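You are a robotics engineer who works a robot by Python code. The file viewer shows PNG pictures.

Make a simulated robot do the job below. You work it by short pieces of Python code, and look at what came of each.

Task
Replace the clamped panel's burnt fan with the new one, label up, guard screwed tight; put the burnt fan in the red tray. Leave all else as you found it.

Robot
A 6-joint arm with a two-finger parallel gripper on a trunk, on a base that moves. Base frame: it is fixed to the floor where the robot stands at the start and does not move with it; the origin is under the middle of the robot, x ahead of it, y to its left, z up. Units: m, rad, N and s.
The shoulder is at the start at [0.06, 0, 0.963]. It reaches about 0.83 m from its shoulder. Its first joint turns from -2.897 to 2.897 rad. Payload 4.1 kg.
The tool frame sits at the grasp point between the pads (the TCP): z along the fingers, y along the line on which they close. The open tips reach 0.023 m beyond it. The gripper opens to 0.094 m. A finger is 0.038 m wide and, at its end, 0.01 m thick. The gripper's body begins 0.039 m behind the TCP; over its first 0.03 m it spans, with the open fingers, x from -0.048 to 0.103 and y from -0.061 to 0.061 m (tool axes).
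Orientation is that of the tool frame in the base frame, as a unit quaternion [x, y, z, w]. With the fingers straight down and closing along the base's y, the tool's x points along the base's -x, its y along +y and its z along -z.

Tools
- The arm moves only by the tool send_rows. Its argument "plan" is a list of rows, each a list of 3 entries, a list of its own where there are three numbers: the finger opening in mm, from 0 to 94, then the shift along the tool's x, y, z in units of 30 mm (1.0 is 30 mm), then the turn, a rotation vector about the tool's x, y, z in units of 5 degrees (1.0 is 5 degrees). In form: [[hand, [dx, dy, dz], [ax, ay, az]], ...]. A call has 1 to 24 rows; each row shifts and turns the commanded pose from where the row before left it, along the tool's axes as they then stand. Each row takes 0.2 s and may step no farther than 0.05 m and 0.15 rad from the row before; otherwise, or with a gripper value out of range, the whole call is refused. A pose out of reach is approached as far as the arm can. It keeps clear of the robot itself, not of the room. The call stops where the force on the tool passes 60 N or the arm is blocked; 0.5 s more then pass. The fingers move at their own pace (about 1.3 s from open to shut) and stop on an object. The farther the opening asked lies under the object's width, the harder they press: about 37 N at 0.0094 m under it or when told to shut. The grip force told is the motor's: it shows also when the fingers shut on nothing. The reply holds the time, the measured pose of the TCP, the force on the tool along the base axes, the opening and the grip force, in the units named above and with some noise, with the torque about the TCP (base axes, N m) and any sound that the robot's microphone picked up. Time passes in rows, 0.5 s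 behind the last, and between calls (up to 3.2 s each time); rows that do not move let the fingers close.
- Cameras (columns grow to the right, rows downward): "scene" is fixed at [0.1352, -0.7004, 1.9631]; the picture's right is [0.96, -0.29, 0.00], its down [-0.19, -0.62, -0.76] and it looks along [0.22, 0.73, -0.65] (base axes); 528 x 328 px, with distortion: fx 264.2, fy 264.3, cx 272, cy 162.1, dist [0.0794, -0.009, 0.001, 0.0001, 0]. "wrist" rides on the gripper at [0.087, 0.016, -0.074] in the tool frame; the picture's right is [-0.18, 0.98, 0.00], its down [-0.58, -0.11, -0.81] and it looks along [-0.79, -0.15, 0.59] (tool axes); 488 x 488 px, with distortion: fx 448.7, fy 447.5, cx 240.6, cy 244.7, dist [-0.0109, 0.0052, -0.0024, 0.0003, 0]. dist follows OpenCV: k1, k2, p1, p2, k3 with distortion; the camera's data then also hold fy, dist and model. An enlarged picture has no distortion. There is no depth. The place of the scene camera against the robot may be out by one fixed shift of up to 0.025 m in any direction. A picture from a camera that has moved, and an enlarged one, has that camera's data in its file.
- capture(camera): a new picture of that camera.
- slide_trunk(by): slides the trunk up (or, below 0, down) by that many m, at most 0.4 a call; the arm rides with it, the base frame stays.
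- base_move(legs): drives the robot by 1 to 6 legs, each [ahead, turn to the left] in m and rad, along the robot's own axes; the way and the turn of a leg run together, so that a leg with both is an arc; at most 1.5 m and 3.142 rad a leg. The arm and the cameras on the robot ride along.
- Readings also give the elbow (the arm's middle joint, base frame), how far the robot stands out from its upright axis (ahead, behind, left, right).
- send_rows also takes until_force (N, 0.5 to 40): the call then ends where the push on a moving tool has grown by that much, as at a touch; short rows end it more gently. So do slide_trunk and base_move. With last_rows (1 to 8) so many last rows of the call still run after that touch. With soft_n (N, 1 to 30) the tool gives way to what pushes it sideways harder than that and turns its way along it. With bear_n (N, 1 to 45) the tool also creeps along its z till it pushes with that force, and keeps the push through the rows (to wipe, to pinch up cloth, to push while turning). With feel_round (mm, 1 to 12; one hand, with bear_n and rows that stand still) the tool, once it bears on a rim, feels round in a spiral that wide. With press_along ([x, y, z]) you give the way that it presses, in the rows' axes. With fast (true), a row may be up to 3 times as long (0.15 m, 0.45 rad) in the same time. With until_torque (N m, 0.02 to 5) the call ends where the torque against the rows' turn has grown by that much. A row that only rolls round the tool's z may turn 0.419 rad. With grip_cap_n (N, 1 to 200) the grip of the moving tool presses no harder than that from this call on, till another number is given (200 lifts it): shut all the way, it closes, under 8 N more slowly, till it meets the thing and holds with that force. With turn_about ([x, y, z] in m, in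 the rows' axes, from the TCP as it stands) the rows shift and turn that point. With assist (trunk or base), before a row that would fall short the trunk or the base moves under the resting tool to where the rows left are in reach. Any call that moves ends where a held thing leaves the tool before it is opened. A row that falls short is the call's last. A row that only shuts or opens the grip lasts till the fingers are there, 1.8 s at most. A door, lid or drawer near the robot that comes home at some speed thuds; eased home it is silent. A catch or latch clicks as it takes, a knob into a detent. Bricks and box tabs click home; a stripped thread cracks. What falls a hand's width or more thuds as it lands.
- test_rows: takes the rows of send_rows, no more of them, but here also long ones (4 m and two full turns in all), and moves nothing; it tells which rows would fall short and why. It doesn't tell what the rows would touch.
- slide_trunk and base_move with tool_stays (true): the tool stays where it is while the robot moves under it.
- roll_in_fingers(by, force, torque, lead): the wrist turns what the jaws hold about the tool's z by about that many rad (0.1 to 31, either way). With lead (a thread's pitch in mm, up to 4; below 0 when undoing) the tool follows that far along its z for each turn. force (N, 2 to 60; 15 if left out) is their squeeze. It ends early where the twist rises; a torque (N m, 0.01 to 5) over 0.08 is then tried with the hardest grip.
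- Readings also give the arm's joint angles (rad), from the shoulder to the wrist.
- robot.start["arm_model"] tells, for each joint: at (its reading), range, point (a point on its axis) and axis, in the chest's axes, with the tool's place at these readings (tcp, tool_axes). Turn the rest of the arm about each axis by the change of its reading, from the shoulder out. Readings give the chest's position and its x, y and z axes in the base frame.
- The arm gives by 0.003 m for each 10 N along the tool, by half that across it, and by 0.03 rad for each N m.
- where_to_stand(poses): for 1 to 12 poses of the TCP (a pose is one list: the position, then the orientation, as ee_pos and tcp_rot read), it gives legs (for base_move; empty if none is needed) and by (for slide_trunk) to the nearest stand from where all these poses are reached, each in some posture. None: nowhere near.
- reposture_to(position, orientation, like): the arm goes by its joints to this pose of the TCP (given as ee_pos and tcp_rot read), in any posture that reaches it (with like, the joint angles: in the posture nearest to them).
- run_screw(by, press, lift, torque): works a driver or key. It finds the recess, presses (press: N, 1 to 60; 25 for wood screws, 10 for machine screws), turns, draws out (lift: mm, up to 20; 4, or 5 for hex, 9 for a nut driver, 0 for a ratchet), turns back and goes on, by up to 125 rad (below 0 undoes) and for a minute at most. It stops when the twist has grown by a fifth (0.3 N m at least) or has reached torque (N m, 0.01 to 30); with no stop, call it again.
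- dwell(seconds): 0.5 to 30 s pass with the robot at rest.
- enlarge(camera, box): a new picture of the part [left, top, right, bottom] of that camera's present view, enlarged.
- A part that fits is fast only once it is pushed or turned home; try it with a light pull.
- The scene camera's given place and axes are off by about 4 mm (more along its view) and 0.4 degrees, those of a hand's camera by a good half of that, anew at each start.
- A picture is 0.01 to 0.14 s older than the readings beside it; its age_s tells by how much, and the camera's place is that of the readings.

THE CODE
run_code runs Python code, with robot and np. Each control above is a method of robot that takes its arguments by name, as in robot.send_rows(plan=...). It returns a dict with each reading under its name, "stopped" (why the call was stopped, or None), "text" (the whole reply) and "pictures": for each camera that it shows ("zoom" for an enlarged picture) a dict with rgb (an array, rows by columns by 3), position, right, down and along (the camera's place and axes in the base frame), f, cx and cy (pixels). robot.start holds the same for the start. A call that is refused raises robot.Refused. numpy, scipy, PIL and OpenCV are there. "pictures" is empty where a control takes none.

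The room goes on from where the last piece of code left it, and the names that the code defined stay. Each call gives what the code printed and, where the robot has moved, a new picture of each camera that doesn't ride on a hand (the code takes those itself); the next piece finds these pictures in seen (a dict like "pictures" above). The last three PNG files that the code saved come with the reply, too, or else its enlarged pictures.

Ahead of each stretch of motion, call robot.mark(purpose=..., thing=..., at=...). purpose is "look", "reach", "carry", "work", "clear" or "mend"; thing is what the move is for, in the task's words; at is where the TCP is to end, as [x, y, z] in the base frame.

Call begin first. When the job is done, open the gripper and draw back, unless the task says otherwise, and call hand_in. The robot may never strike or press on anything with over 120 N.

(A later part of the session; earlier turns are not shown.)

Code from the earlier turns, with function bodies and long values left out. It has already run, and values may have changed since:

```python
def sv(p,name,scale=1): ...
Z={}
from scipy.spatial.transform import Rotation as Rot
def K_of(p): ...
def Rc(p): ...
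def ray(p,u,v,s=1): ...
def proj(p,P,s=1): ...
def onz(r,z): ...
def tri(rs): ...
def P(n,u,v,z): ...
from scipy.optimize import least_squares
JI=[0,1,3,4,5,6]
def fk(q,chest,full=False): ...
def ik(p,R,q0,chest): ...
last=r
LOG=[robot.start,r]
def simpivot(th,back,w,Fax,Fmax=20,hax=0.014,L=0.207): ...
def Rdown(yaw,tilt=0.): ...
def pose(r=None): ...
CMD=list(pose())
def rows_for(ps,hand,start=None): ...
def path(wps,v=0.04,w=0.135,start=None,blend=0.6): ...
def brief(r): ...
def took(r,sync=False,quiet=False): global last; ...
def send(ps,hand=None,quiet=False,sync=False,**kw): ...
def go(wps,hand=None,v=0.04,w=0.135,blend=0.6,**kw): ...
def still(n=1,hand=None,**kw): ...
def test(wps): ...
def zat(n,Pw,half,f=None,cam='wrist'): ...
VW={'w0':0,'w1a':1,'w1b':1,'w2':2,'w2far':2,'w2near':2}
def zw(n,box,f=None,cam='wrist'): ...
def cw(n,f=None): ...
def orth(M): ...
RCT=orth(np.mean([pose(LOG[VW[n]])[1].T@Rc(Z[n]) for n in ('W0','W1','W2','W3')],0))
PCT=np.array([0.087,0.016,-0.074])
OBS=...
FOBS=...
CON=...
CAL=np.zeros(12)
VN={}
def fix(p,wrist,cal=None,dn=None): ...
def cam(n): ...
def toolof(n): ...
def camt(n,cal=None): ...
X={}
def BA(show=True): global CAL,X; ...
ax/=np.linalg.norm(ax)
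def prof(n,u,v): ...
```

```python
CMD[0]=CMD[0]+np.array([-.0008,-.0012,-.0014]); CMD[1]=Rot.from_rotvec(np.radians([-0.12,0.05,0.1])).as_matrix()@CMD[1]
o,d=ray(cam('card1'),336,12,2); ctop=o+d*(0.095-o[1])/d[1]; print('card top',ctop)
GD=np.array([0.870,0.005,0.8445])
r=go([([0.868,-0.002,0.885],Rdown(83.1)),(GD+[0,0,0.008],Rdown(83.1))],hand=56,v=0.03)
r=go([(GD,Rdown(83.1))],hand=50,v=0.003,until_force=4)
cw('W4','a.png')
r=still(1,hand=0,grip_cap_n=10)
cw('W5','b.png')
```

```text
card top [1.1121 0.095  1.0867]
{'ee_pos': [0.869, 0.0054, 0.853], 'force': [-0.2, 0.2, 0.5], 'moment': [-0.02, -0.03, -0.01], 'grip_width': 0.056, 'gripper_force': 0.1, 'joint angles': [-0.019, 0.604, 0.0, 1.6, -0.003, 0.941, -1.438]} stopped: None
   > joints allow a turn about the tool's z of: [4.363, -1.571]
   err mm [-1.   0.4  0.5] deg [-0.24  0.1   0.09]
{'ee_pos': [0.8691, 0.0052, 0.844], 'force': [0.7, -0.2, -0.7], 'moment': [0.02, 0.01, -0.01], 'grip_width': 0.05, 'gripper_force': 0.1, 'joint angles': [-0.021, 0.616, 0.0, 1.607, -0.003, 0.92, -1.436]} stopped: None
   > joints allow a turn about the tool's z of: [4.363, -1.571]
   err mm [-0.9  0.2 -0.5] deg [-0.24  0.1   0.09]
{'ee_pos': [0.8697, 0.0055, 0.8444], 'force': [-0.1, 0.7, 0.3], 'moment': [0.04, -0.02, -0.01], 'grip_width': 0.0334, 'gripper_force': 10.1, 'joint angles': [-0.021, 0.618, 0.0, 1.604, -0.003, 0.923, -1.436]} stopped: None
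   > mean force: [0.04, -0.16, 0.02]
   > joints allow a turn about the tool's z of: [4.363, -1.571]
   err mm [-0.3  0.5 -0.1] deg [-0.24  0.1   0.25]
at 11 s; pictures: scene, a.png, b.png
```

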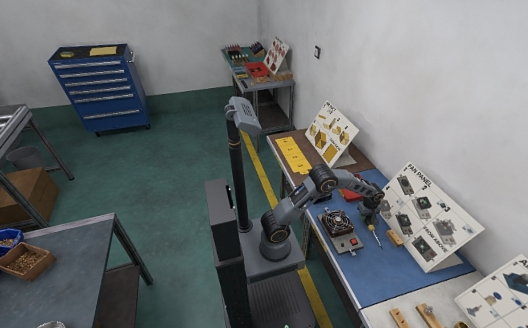

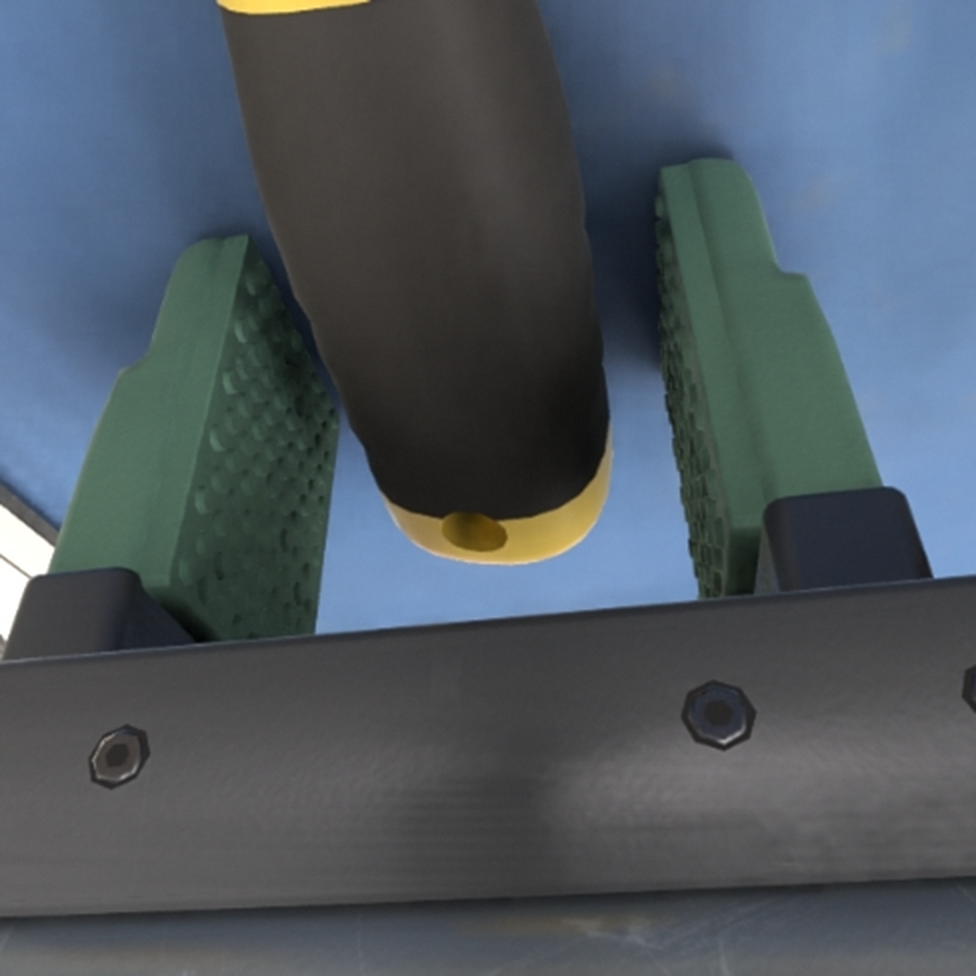

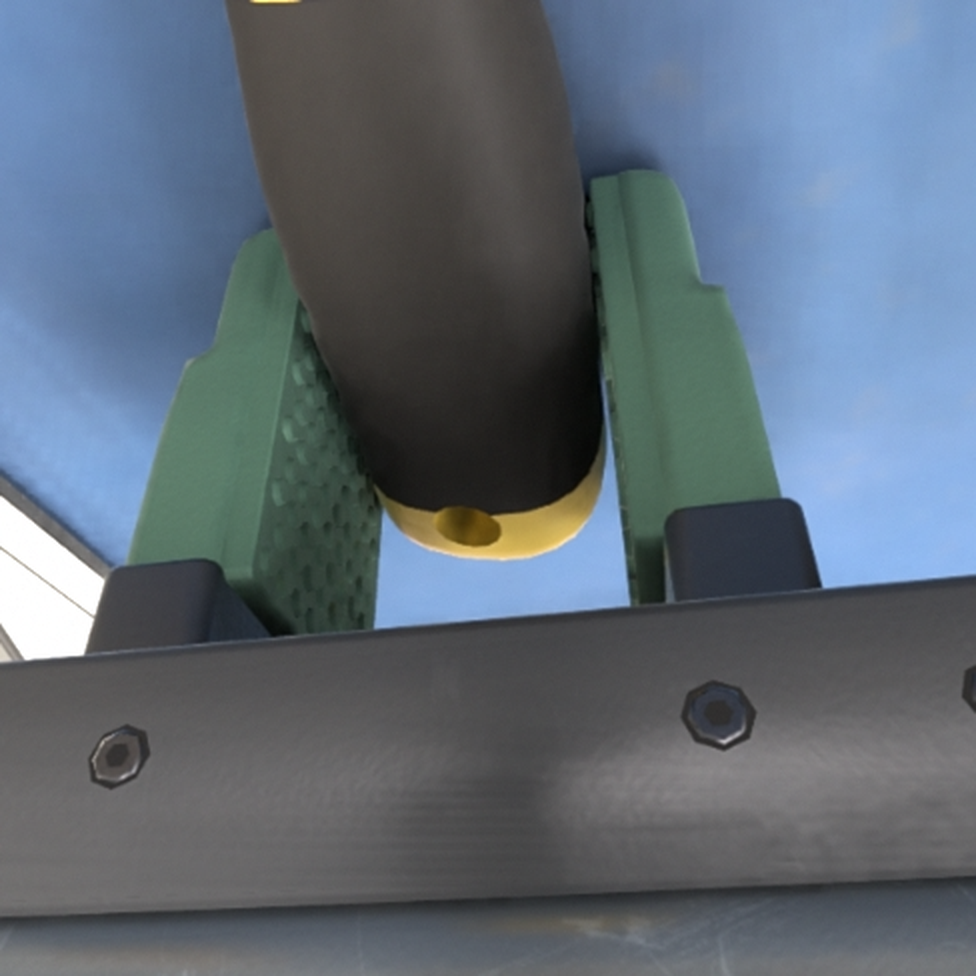

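```python
OBS+=[('hole','W4',474,531.5)]
FOBS+=[((0.019,-1,0.023),'W4',247,235),((0.019,1,0.023),'W4',661,167)]
BA(False); print(X['hole'],X['tip'],X['tc'])
zat('tip5',X['tip']+[0,0.03,0],18,'a.png','scene'); print(proj(cam('tip5'),X['tip'],2))
p,R=toolof('W5'); TIP=R.T@(X['tip']-p); print(TIP,R.T@(X['hole']-p))
def ony(n,u,v,y=0.): o,d=ray(camt(n),u,v,2); return o+d*(y-o[1])/d[1]
print(ony('W5',468,526),ony('W4',474,531.5))
TIP[1]=0
def carry_path(tip0,tip1,yaw0,yaw1,t0,t1,n=16,hop=0.025):
    out=[]
    for u in np.arange(1,n+1)/n:
        s=u*u*(3-2*u)*0.6+0.4*u; sy=np.clip((s-0.05)/0.95,0,1); st=1-(1-s)**1.6
        R=Rdown(yaw0+(yaw1-yaw0)*sy,t0+(t1-t0)*st); t=tip0+(tip1-tip0)*sy+[0,0,hop*np.sin(np.pi*u)**0.8]
        out.append((t-R@TIP,R))
    return out
YS=-0.015
ps=carry_path(CMD[0]+CMD[1]@TIP,np.array([0.7645+0.010,YS,0.835]),83.1,0.5,0,38)
body=np.array([[x,y,z] for x in(-.048,.03) for y in(-.061,.061) for z in(-.039,-.09)]+[[-.03,y,.008] for y in(-.03,.03)])
cn=np.array([-(ctop-X['card'])[2],0,(ctop-X['card'])[0]]); cn/=np.linalg.norm(cn)
for p,R in ps: print(p,'card gap',(((body@R.T+p)-X['card'])@cn).min().round(3),'cam',p+R@[.103,.016,-.06])
print(robot.test_rows(plan=rows_for(ps,0))['text'],max(np.linalg.norm(r_[2]) for r_ in rows_for(ps,0))*np.radians(5))
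```

```text
cost 17.65025262295491 62 cal [ -1.446    0.7576   2.2797  -0.3244  -1.3403   1.2663   8.0664 -11.0598  -1.1775   9.2058   4.3231   0.6383] sd [0.5164 0.2818 0.6739 1.6813 1.5976 1.396  3.4157 3.7197 4.6189 2.9308 2.8624 1.9185] [-0.0741  0.6866 -0.0596]
{0: array([ 0. , -0.1,  0.3]), 1: array([0.2, 0.4, 0.3]), 2: array([-0.2, -0. , -0.3]), 3: array([ 0.2, -0.5, -0.4]), 5: array([-0.3,  0.2,  0.1])}
bad []
[0.8718 0.0137 0.8531] [ 0.8485 -0.1742  0.8245] [ 0.6143 -0.3699  0.8189]
[[588.6704 427.9043]]
[0.1815 0.     0.0214] [-0.0078 -0.0007 -0.0077]
[ 0.0042  0.     -0.0158] [ 0.0008  0.     -0.0143]
[0.8699 0.0042 0.8573] card gap 0.055 cam [ 0.8414 -0.0981  0.9138]
[0.8747 0.0061 0.8706] card gap 0.057 cam [ 0.8418 -0.0973  0.9223]
[0.8845 0.0103 0.885 ] card gap 0.056 cam [ 0.8425 -0.0927  0.9308]
[0.8948 0.0132 0.8997] card gap 0.055 cam [ 0.8424 -0.0877  0.9388]
[0.9049 0.0144 0.9142] card gap 0.055 cam [ 0.8409 -0.0823  0.946 ]
[0.9136 0.0138 0.9279] card gap 0.054 cam [ 0.8381 -0.0765  0.9523]
[0.9204 0.0116 0.9403] card gap 0.055 cam [ 0.8337 -0.0701  0.9573]
[0.9246 0.0081 0.9511] card gap 0.058 cam [ 0.828  -0.0629  0.961 ]
[0.9263 0.004  0.9599] card gap 0.062 cam [ 0.8214 -0.0548  0.9634]
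[ 0.9256 -0.0001  0.9666] card gap 0.068 cam [ 0.8144 -0.046   0.9645]
[ 0.9231 -0.004   0.9712] card gap 0.075 cam [ 0.8075 -0.0367  0.9645]
[ 0.9193 -0.0072  0.9737] card gap 0.082 cam [ 0.8011 -0.0273  0.9633]
[ 0.9149 -0.0097  0.9742] card gap 0.088 cam [ 0.7957 -0.0183  0.9611]
[ 0.9106 -0.0116  0.9728] card gap 0.093 cam [ 0.7913 -0.0103  0.958 ]
[ 0.907  -0.0129  0.9696] card gap 0.097 cam [ 0.7881 -0.0037  0.9538]
[ 0.9044 -0.0139  0.9636] card gap 0.097 cam [0.7861 0.0011 0.9475]
every row is in reach 0.136433205906337
at 11 s; pictures: scene, a.png
```

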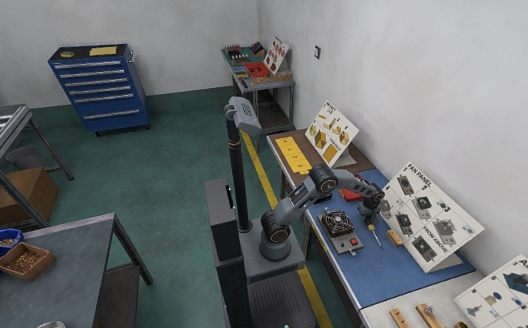

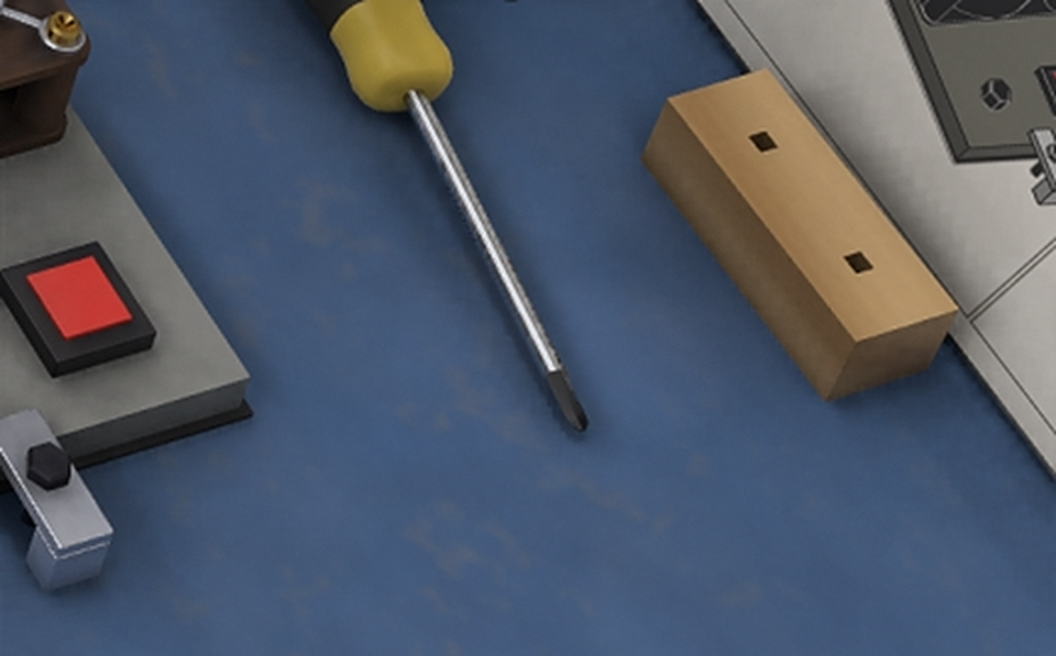

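```python
robot.mark(purpose='carry',thing='screwdriver',at=ps[-1][0].round(4).tolist())
r=send(ps,0)
cw('W6','b.png')
p,R=toolof('W6'); t=p+R@TIP
zat('tip6',t+[0.04,0,0.04],22,'a.png','scene'); print(t,proj(cam('tip6'),[t,p+R@[0.0775,0,0.0158]],2))
```

```text
{'ee_pos': [0.9028, -0.0138, 0.9631], 'force': [0.1, 0.2, -0.3], 'moment': [0.01, -0.05, 0.01], 'grip_width': 0.0333, 'gripper_force': 10.0, 'joint angles': [0.026, 0.276, 0.0, 1.862, 0.073, 0.342, -0.106]} stopped: None
   > joints allow a turn about the tool's z of: [3.142, -2.793]
   err mm [-1.6  0.1 -0.5] deg [-0.15  0.08  0.3 ]
[ 0.772 -0.016  0.836] [[396.9008 435.7253]
 [638.541  252.7523]]
at 14 s; pictures: scene, b.png, a.png
```

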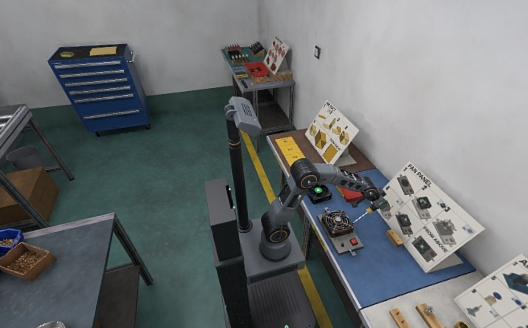

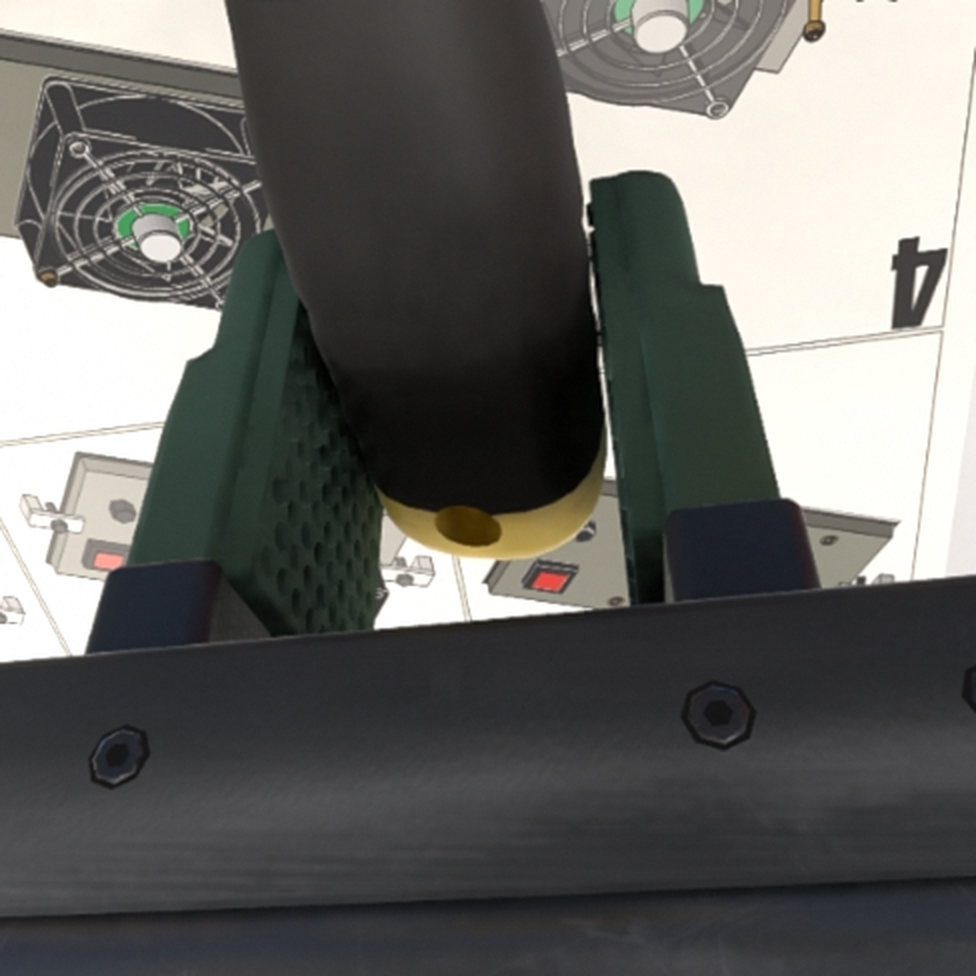

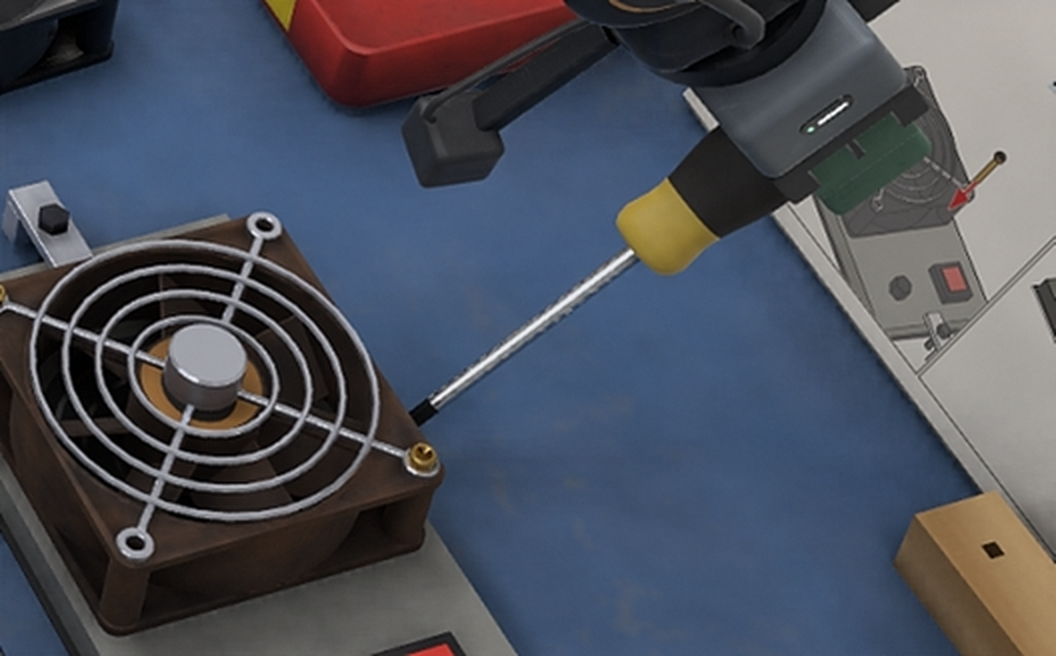

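```python
PV=np.array([0,0,0.009])
robot.mark(purpose='work',thing='screwdriver',at=[0.766,-0.015,1.01])
r=go([(CMD[0]+[-0.006,0,-0.009],CMD[1]),(CMD[0]+[-0.010,0,-0.0105],CMD[1])],v=0.003,until_force=3)
T0=np.array([0.766,YS,0.8255])
c0=CMD[0]+CMD[1]@PV; L0=np.linalg.norm((c0-T0)[[0,2]]); ph0=np.degrees(np.arctan2(c0[2]-T0[2],c0[0]-T0[0])); print(L0,ph0)
def arc(u):
    ph=np.radians(ph0+(90-ph0)*u); L=L0-0.005*u; T=T0+[0,0,-0.003*min(1,u*1.5)]
    R=Rdown(0.5,38*(1-u)); c=T+L*np.array([np.cos(ph),0,np.sin(ph)]); c[1]=c0[1]+(YS-c0[1])*u
    return c-R@PV,R
r=send([arc(u) for u in np.linspace(0,0.55,13)[1:]])
cw('W7','b.png'); zat('tip7',T0+[0.03,0,0.07],25,'a.png','scene'); print(proj(cam('tip7'),[T0,CMD[0]+CMD[1]@PV],2))
```

```text
{'ee_pos': [0.8943, -0.0134, 0.9533], 'force': [-0.2, -1.0, -1.0], 'moment': [-0.04, -0.07, 0.02], 'grip_width': 0.0333, 'gripper_force': 10.3, 'joint angles': [0.024, 0.267, 0.0, 1.909, 0.08, 0.305, -0.115]} stopped: None
   > joints allow a turn about the tool's z of: [3.142, -2.793]
   err mm [-0.1  0.5  0.2] deg [-0.15  0.08  0.3 ]
0.18015702869293426 41.98019369050991
{'ee_pos': [0.8282, -0.0143, 0.9947], 'force': [1.7, -0.8, 0.7], 'moment': [-0.07, -0.19, 0.04], 'grip_width': 0.0314, 'gripper_force': 9.8, 'joint angles': [0.024, 0.148, 0.0, 1.836, 0.012, 0.852, -0.045]} stopped: None
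   > joints allow a turn about the tool's z of: [2.967, -2.967]
   err mm [-0.5  0.2 -1.9] deg [-0.18 -0.28 -0.06]
[[421.3032 464.4639]
 [657.2055 148.8891]]
at 19 s; pictures: scene, b.png, a.png
```

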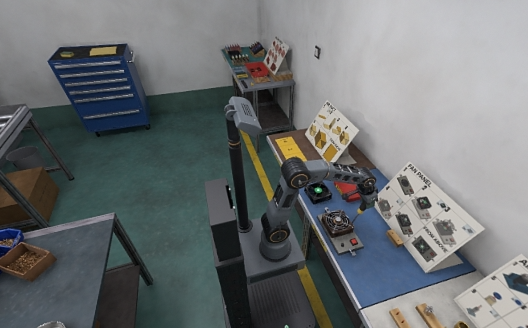

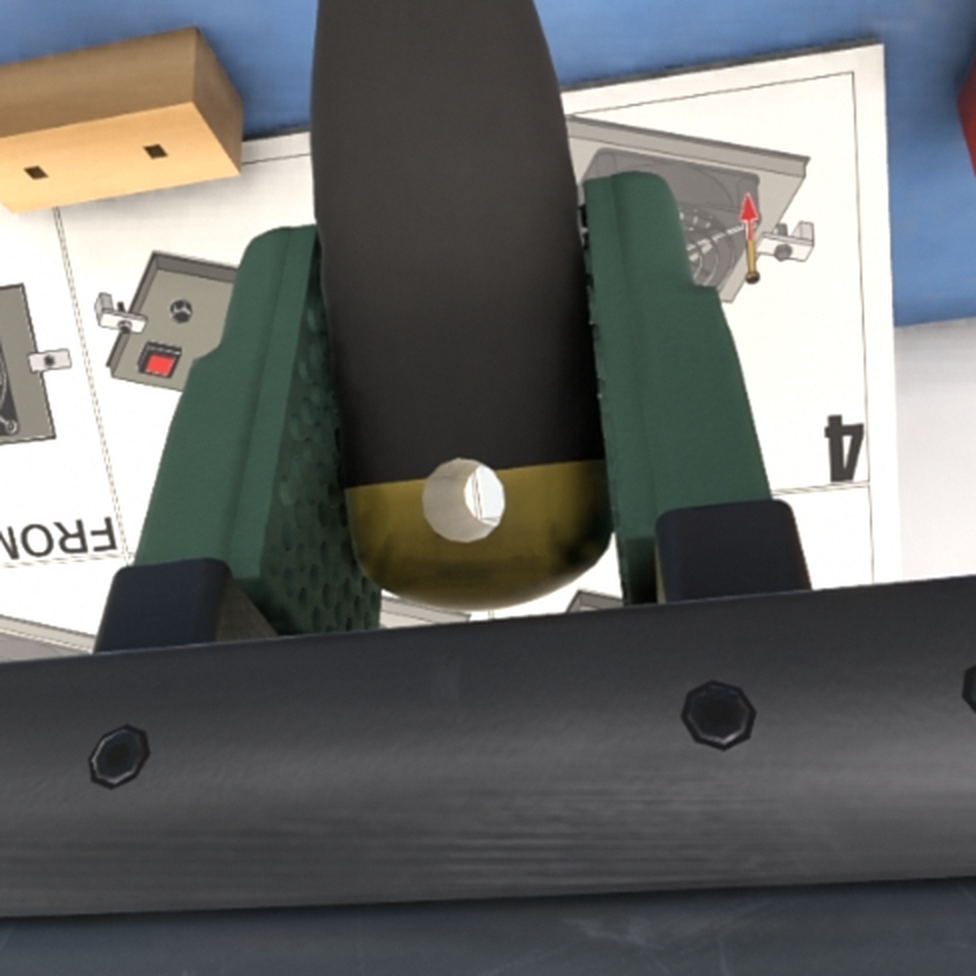

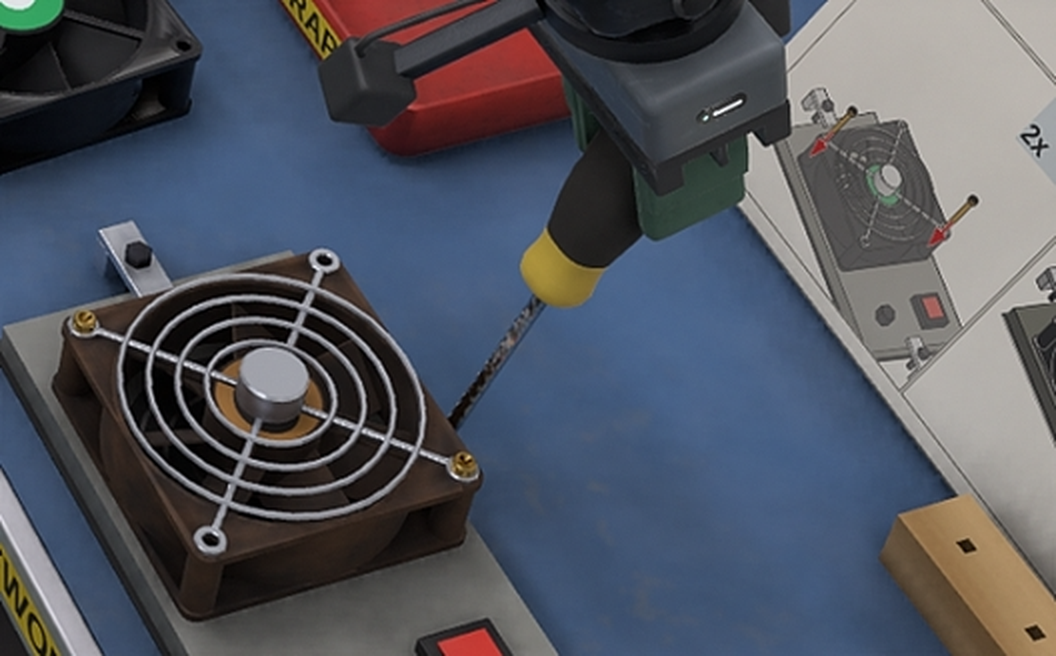

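```python
zw('w7h',[165,190,315,340],'a.png'); zw('w7b',[0,0,130,130],'b.png'); zat('tip7z',T0+[0.02,0,0.06],12,'c.png','scene')
p,R=toolof('W7')
def ontool(n,u,v,p,R,y=0.):
    o,d=ray(cam(n),u,v,2); o=R.T@(o-p); d=R.T@d; return o+d*(y-o[1])/d[1]
a=ontool('tip7',537,300,p,R); b=ontool('tip7',458,414,p,R); print(a,b,np.degrees(np.arctan2(*(b-a)[[0,2]])), p+R@a,p+R@b)
print('hole dia',129/2/Z['w3h']['f']*((X['hole']-cam('w3h')['position'])@cam('w3h')['along']))
print(ony('W7',464,500))
```

```text
[0.053  0.     0.0708] [0.0915 0.     0.1226] 36.67417899644114 [ 0.7986 -0.0137  0.9127] [ 0.7774 -0.014   0.8517]
hole dia 0.008754613134384795
[ 0.0066  0.     -0.0139]
at 19 s; pictures: a.png, b.png, c.png
```

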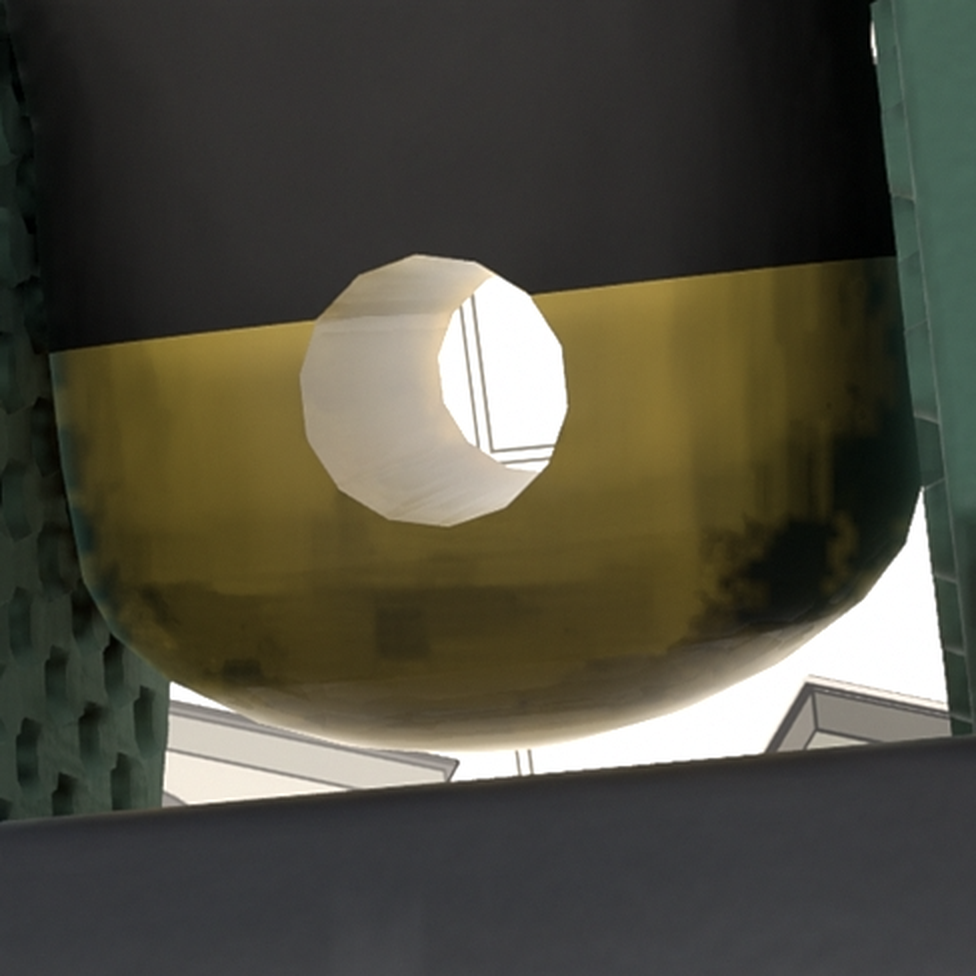

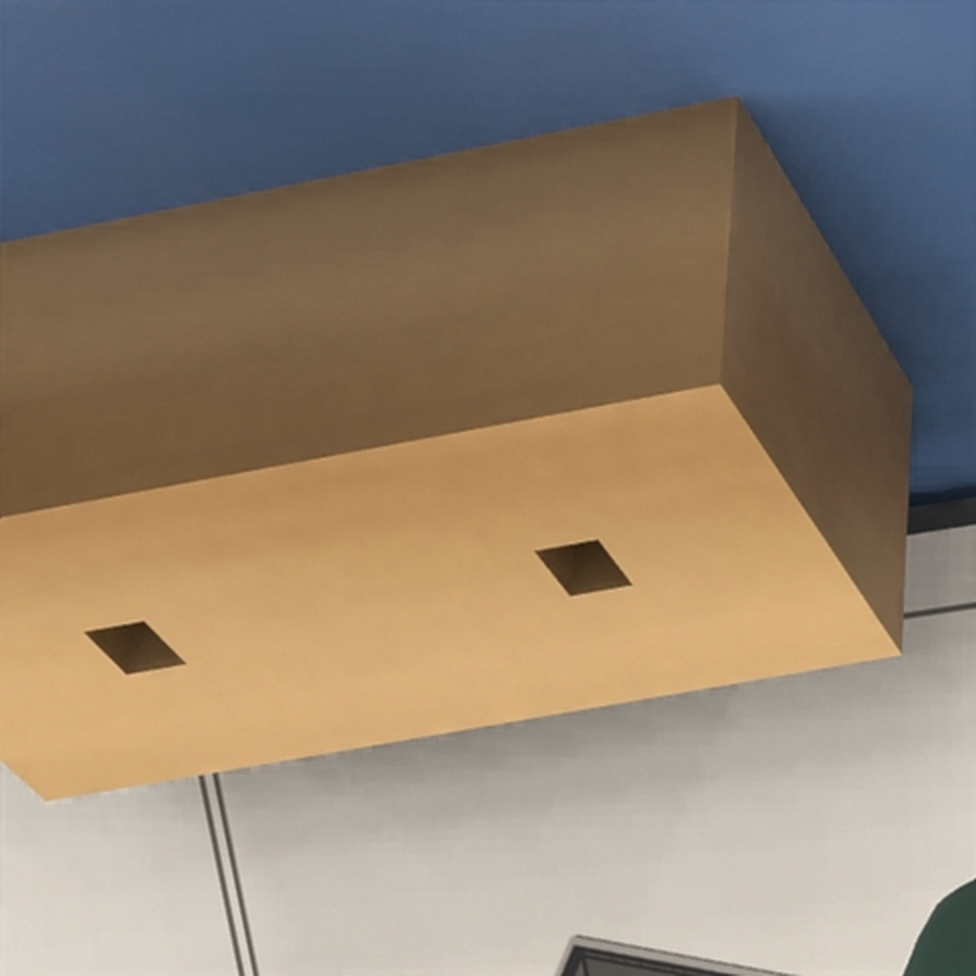

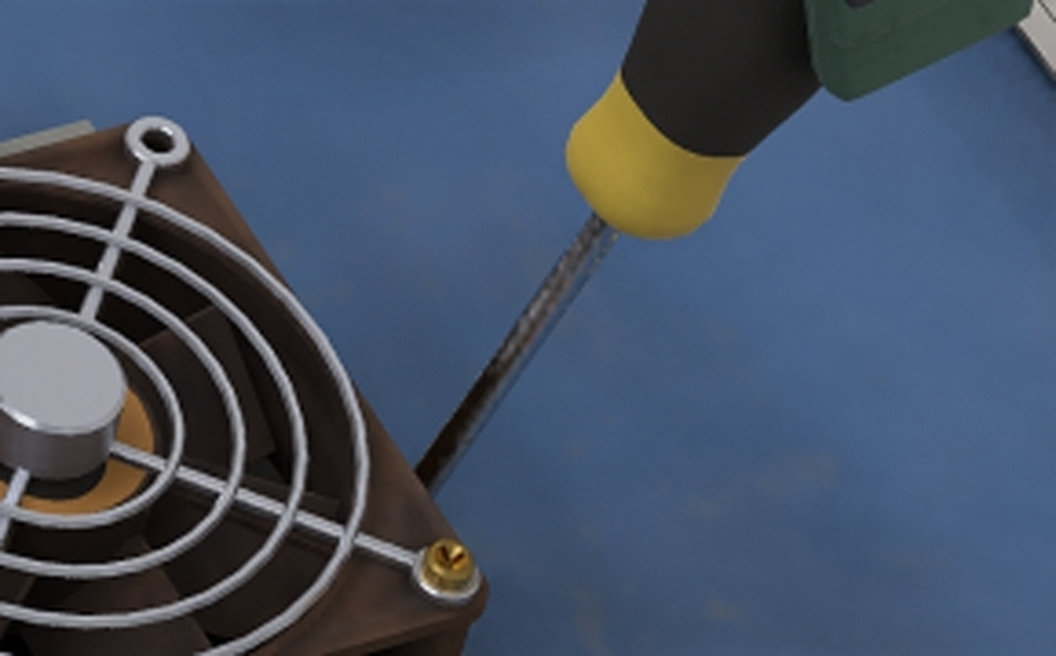

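```python
OBS+=[('h1','w7b',135.5,647.5),('h2','w7b',584,567.5),('bl2','w7b',721,383),('card','W7',883,44)]
r=send([arc(u) for u in np.linspace(0.55,1,11)[1:]])
cw('W8','b.png'); zat('tip8',T0+[0.0,0,0.09],16,'a.png','scene')
p,R=toolof('W8'); print(proj(cam('tip8'),[p+R@[0,0,z] for z in (0.085,0.12,0.15,0.187)],2))
BA(False)
```

```text
{'ee_pos': [0.7662, -0.014, 1.0064], 'force': [-0.4, -0.7, -1.6], 'moment': [-0.01, -0.12, 0.0], 'grip_width': 0.0316, 'gripper_force': 10.4, 'joint angles': [0.026, 0.103, 0.0, 1.836, 0.002, 1.204, -0.042]} stopped: None
   > joints allow a turn about the tool's z of: [2.967, -2.967]
   err mm [ 0.2  1.  -0.3] deg [0.11 0.   0.07]
[[516.1042 316.77  ]
 [489.4608 408.2957]
 [467.3243 484.339 ]
 [440.8714 575.2101]]
cost 20.174587305115068 70 cal [ -1.655    0.5127   2.6328  -1.9349  -1.9974   0.8488   9.2631 -12.3967  -4.1005  11.1175   4.1473   1.6342] sd [0.4146 0.2315 0.5898 1.4143 1.3996 1.0897 3.2424 3.4044 3.822  2.5259 2.7802 1.5771] [-0.147   0.5534 -0.0281]
{0: array([ 0.1, -0.1,  0.3]), 1: array([0. , 0.5, 0.4]), 2: array([-0.1,  0. , -0.2]), 3: array([ 0.2, -0.5, -0.5]), 5: array([-0.4,  0.1, -0.1]), 9: array([ 0.2, -0. ,  0.1])}
bad []
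at 22 s; pictures: scene, b.png, a.png
```

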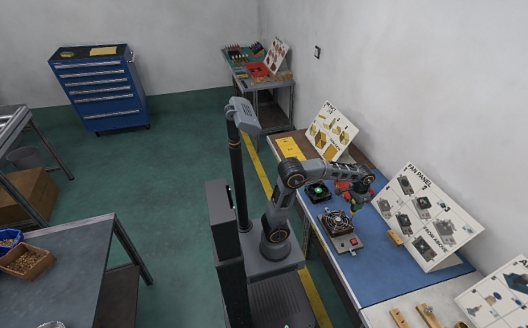

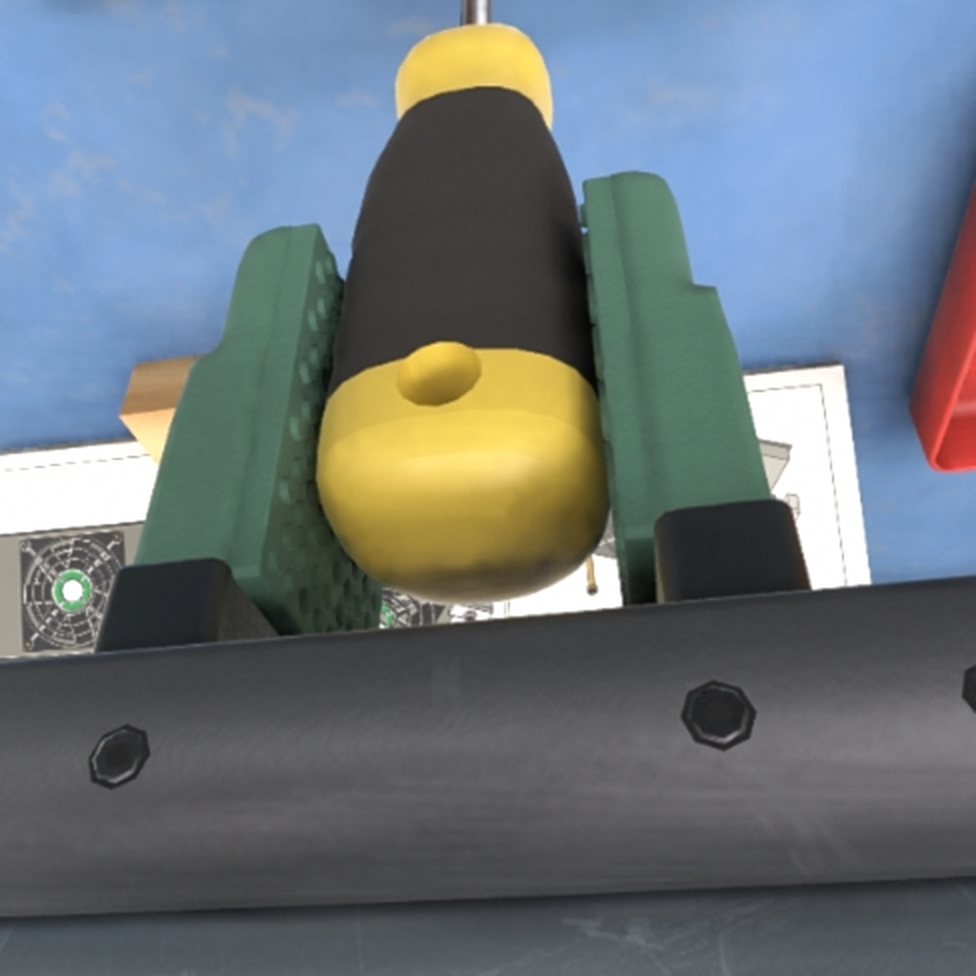

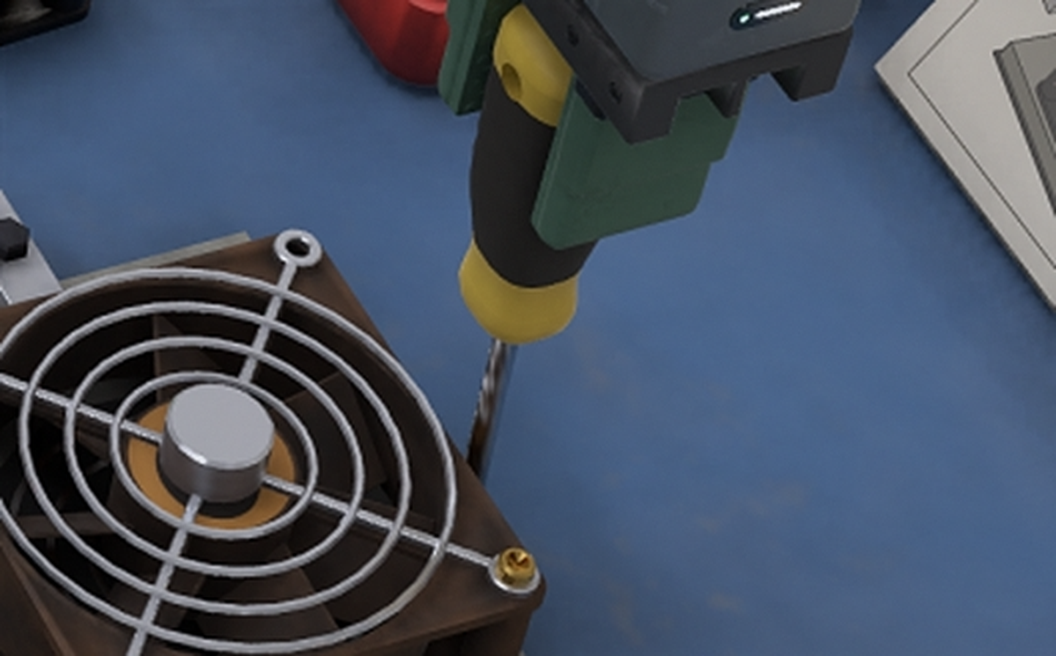

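```python
p,R=toolof('W8')
def raytool(n,u,v,p,R): o,d=ray(cam(n),u,v,2); return R.T@(o-p),R.T@d
print('hole',tri([ray(camt('W8'),439,373.5,2),raytool('tip8',511,81,p,R)]),ony('W8',439,373.5),ontool('tip8',511,81,p,R))
print('shaft',ontool('tip8',505,345,p,R),ontool('tip8',477,462,p,R),ony('W8',476,5))
print('fingers',proj(cam('tip8'),[p+R@[.019,.0165,.023],p+R@[.019,-.0165,.023],p+R@[-.019,-.0165,.023]],2))
print({k:X[k] for k in ('sF','sN','pB','tc','h1','h2')})
zw('w8h',[165,130,285,250],'a.png')
```

```text
hole (array([ 0.0208,  0.    , -0.0075]), [0.39, 0.39]) [ 0.0201  0.     -0.0073] [ 0.021   0.     -0.0071]
shaft [0.0013 0.     0.0949] [-0.0004  0.      0.1408] [0.0014 0.     0.1093]
fingers [[458.5212 114.5067]
 [531.6956 217.9263]
 [676.4079 179.4767]]
{'sF': array([ 0.7521, -0.0519,  0.8808]), 'sN': array([0.6461, 0.0522, 0.8808]), 'pB': array([ 0.7651, -0.1393,  0.8357]), 'tc': array([ 0.6143, -0.3693,  0.8192]), 'h1': array([ 0.9313, -0.1625,  0.8474]), 'h2': array([ 0.9309, -0.1224,  0.8474])}
at 22 s; pictures: a.png
```

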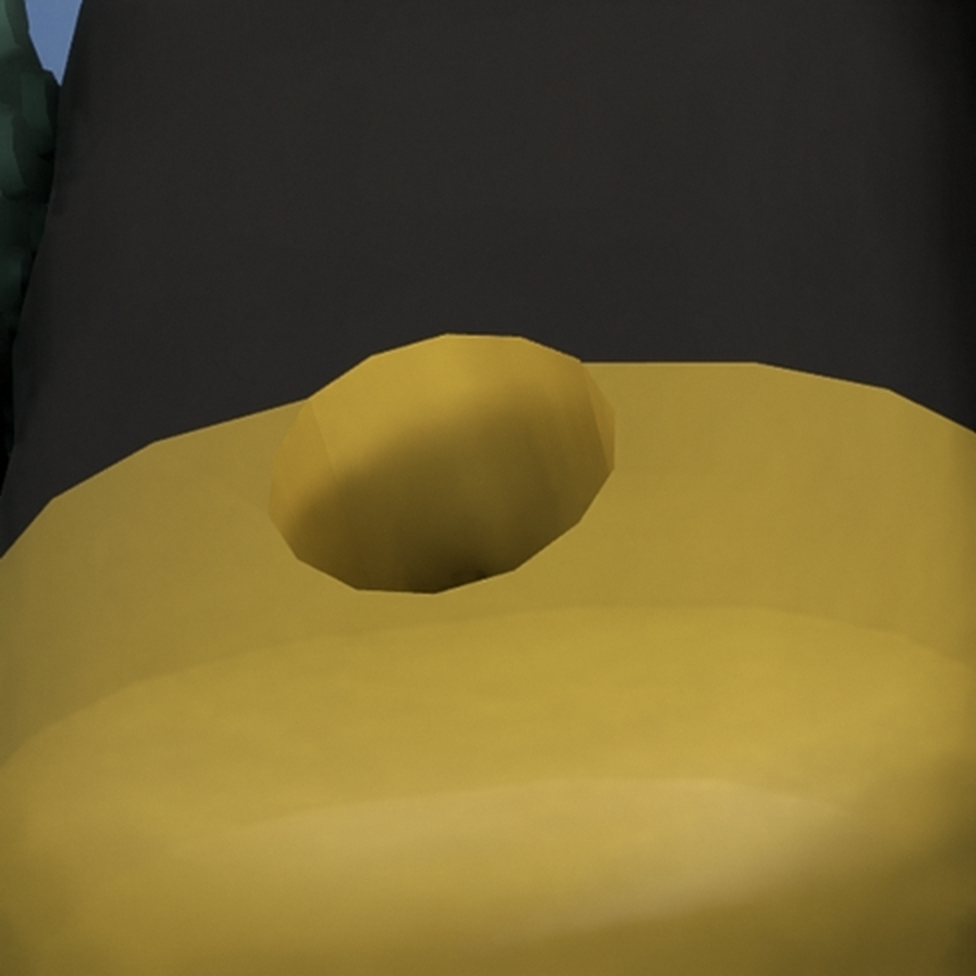

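```python
TIP=np.array([-0.001,0,0.183])
Rv=Rdown(0.5)
tgt=X['sF']+[0,0,0.007]-Rv@TIP
robot.mark(purpose='carry',thing='screwdriver',at=tgt.round(4).tolist())
r=still(2,hand=0,grip_cap_n=200)
CMD[0]=CMD[0]+[-0.0005,0.0004,-0.0003]
r=go([(CMD[0]+[0.002,-0.002,0.062],Rv),(tgt+[0.004,0.01,0.004],Rv),(tgt,Rv)],v=0.025)
cw('W9','b.png'); zat('tip9',X['sF']+[0,0,0.04],12,'a.png','scene'); zat('tip9z',X['sF']+[0,0,0.005],5,'c.png','scene')
p,R=toolof('W9'); print(p,proj(cam('tip9z'),[p+R@TIP,X['sF']],2))
```

```text
{'ee_pos': [0.7661, -0.0139, 1.0059], 'force': [0.8, -0.5, -0.2], 'moment': [0.01, 0.01, 0.0], 'grip_width': 0.0313, 'gripper_force': 36.0, 'joint angles': [0.026, 0.103, 0.0, 1.836, 0.003, 1.203, -0.042]} stopped: None
   > mean force: [0.43, -0.18, -0.99]
   > joints allow a turn about the tool's z of: [2.967, -2.967]
   err mm [ 0.1  1.1 -0.8] deg [0.11 0.   0.07]
{'ee_pos': [0.7523, -0.0511, 1.072], 'force': [-0.6, 0.1, -1.6], 'moment': [0.02, 0.0, 0.02], 'grip_width': 0.0312, 'gripper_force': 35.2, 'joint angles': [0.124, 0.035, 0.0, 1.721, 0.002, 1.388, -0.14]} stopped: None
   > joints allow a turn about the tool's z of: [3.142, -2.793]
   err mm [1.2 0.8 1.2] deg [0.11 0.   0.07]
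[ 0.7522 -0.05    1.0715] [[511.7473 315.4929]
 [501.318  360.3333]]
at 24 s; pictures: scene, b.png, a.png, c.png
```

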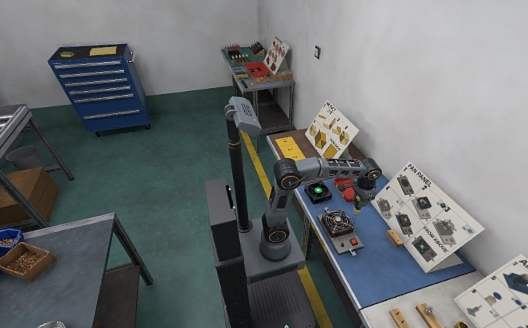

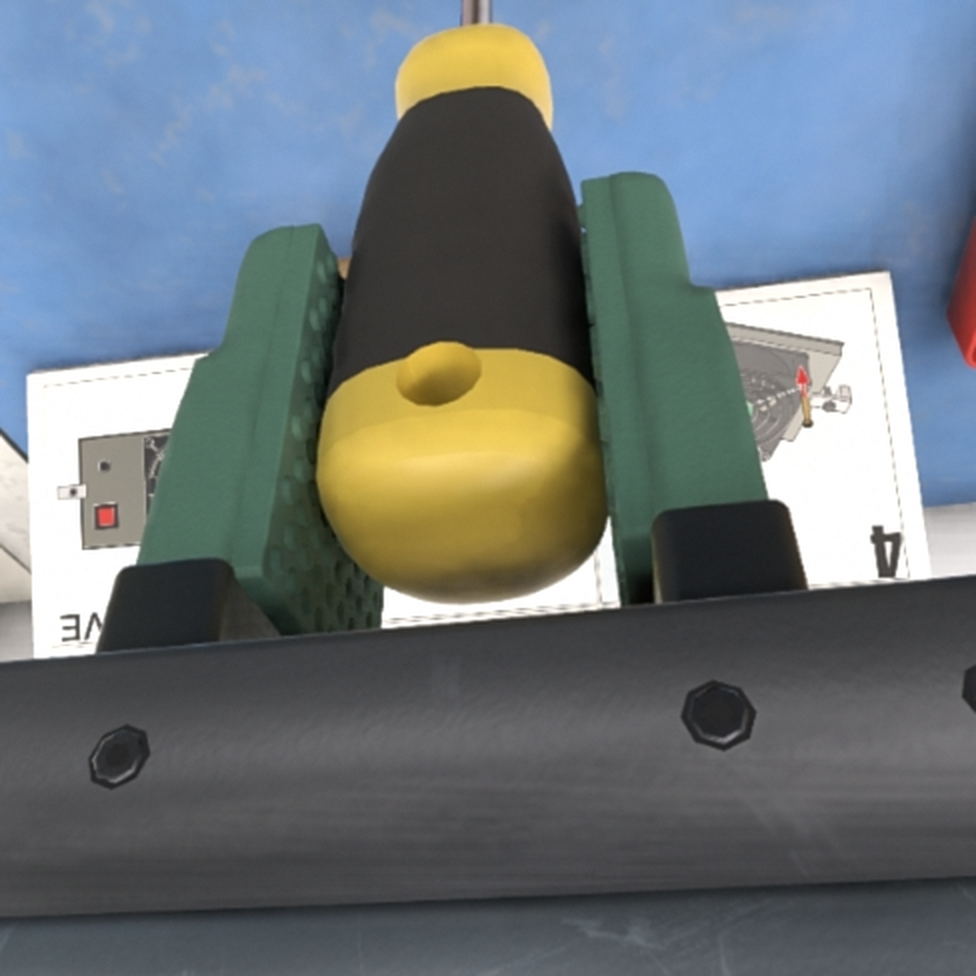

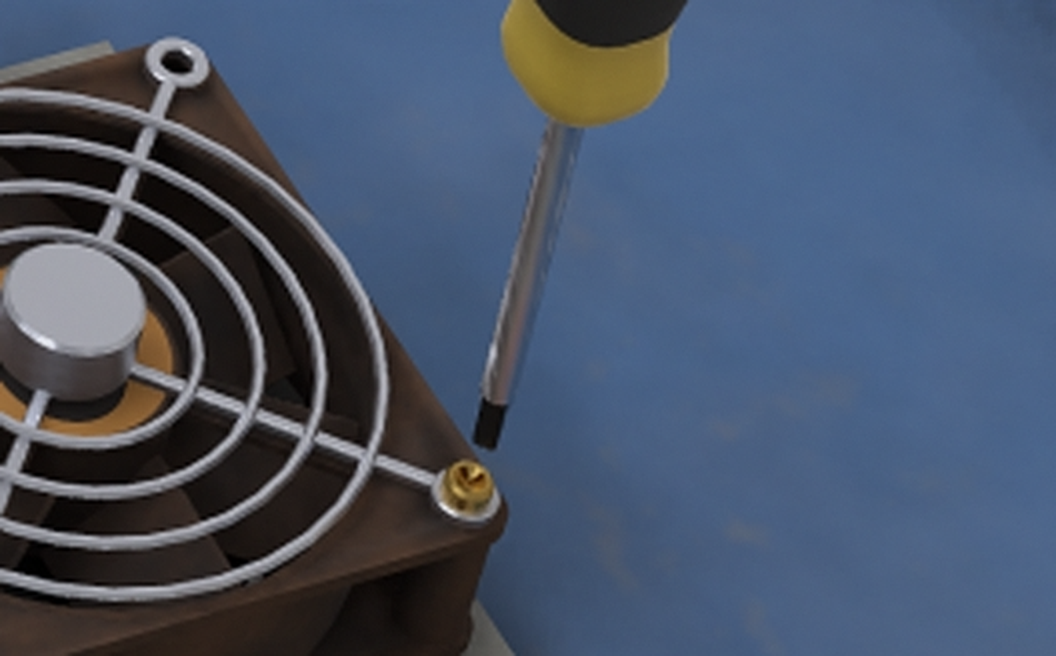

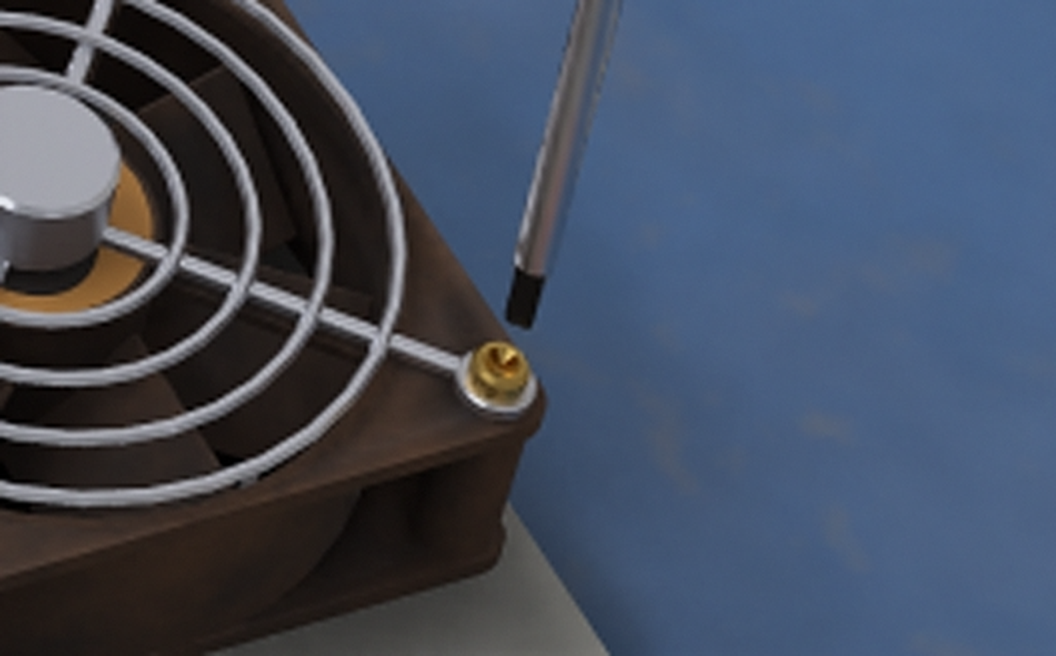

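```python
def fkw(r):
    C=orth(np.mean([np.array(x['chest axes']).T for x in LOG[1:]],0)); c=np.mean([x['chest position'] for x in LOG[1:]],0)
    c[2]=np.mean([x['chest position'][2]+x['trunk travel left (down, up)'][0] for x in LOG[1:]])-r['trunk travel left (down, up)'][0]
    a,b=fk(np.array(r['joint angles'])[JI],np.zeros(3)); return C@a+c,orth(C@b)
for r_ in LOG[1:]:
    a,b=fkw(r_); print(((np.array(r_['ee_pos'])-a)*1000).round(1),np.degrees(Rot.from_matrix(pose(r_)[1]@b.T).as_rotvec()).round(2))
def est(r=None):
    r=r or last; a,b=fkw(r); L=LOG[1:][-25:]
    return a+np.mean([np.array(x['ee_pos'])-fkw(x)[0] for x in L],0), b
p,R=est(); print(p,p+R@TIP-X['sF'],CMD[0])
print(ontool('tip9z',516-1.7,326+2.3,p,R))
```

```text
[-0.1  1.4  1.7] [ 0.1  -0.02 -0.09]
[-0.5 -0.3  0.3] [-0.04  0.03 -0.07]
[-0.1  0.5  1.2] [ 0.03 -0.01 -0.09]
[-1.7  1.2  1. ] [-0.09 -0.1  -0.02]
[-1.5  0.   0. ] [-0.09  0.01 -0.03]
[-1.2  0.3  0.6] [-0.09 -0.1   0.14]
[-0.7  0.8 -0.2] [0.06 0.05 0.11]
[-0.5 -0.1  0.4] [ 0.13 -0.   -0.06]
[-1.1 -0.3 -0.6] [-0.03  0.13 -0.  ]
[-0.1  0.1  1.3] [ 0.01 -0.08  0.07]
[-0.4  0.1  0.8] [-0.04 -0.02  0.09]
[-0.3  0.2  1.9] [-0.01 -0.13  0.05]
[ 0.7519 -0.051   1.0708] [0.0004 0.0013 0.007 ] [ 0.7511 -0.0519  1.0708]
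[-0.0024  0.      0.1844]
at 24 s; pictures: none, as the robot has not moved
```

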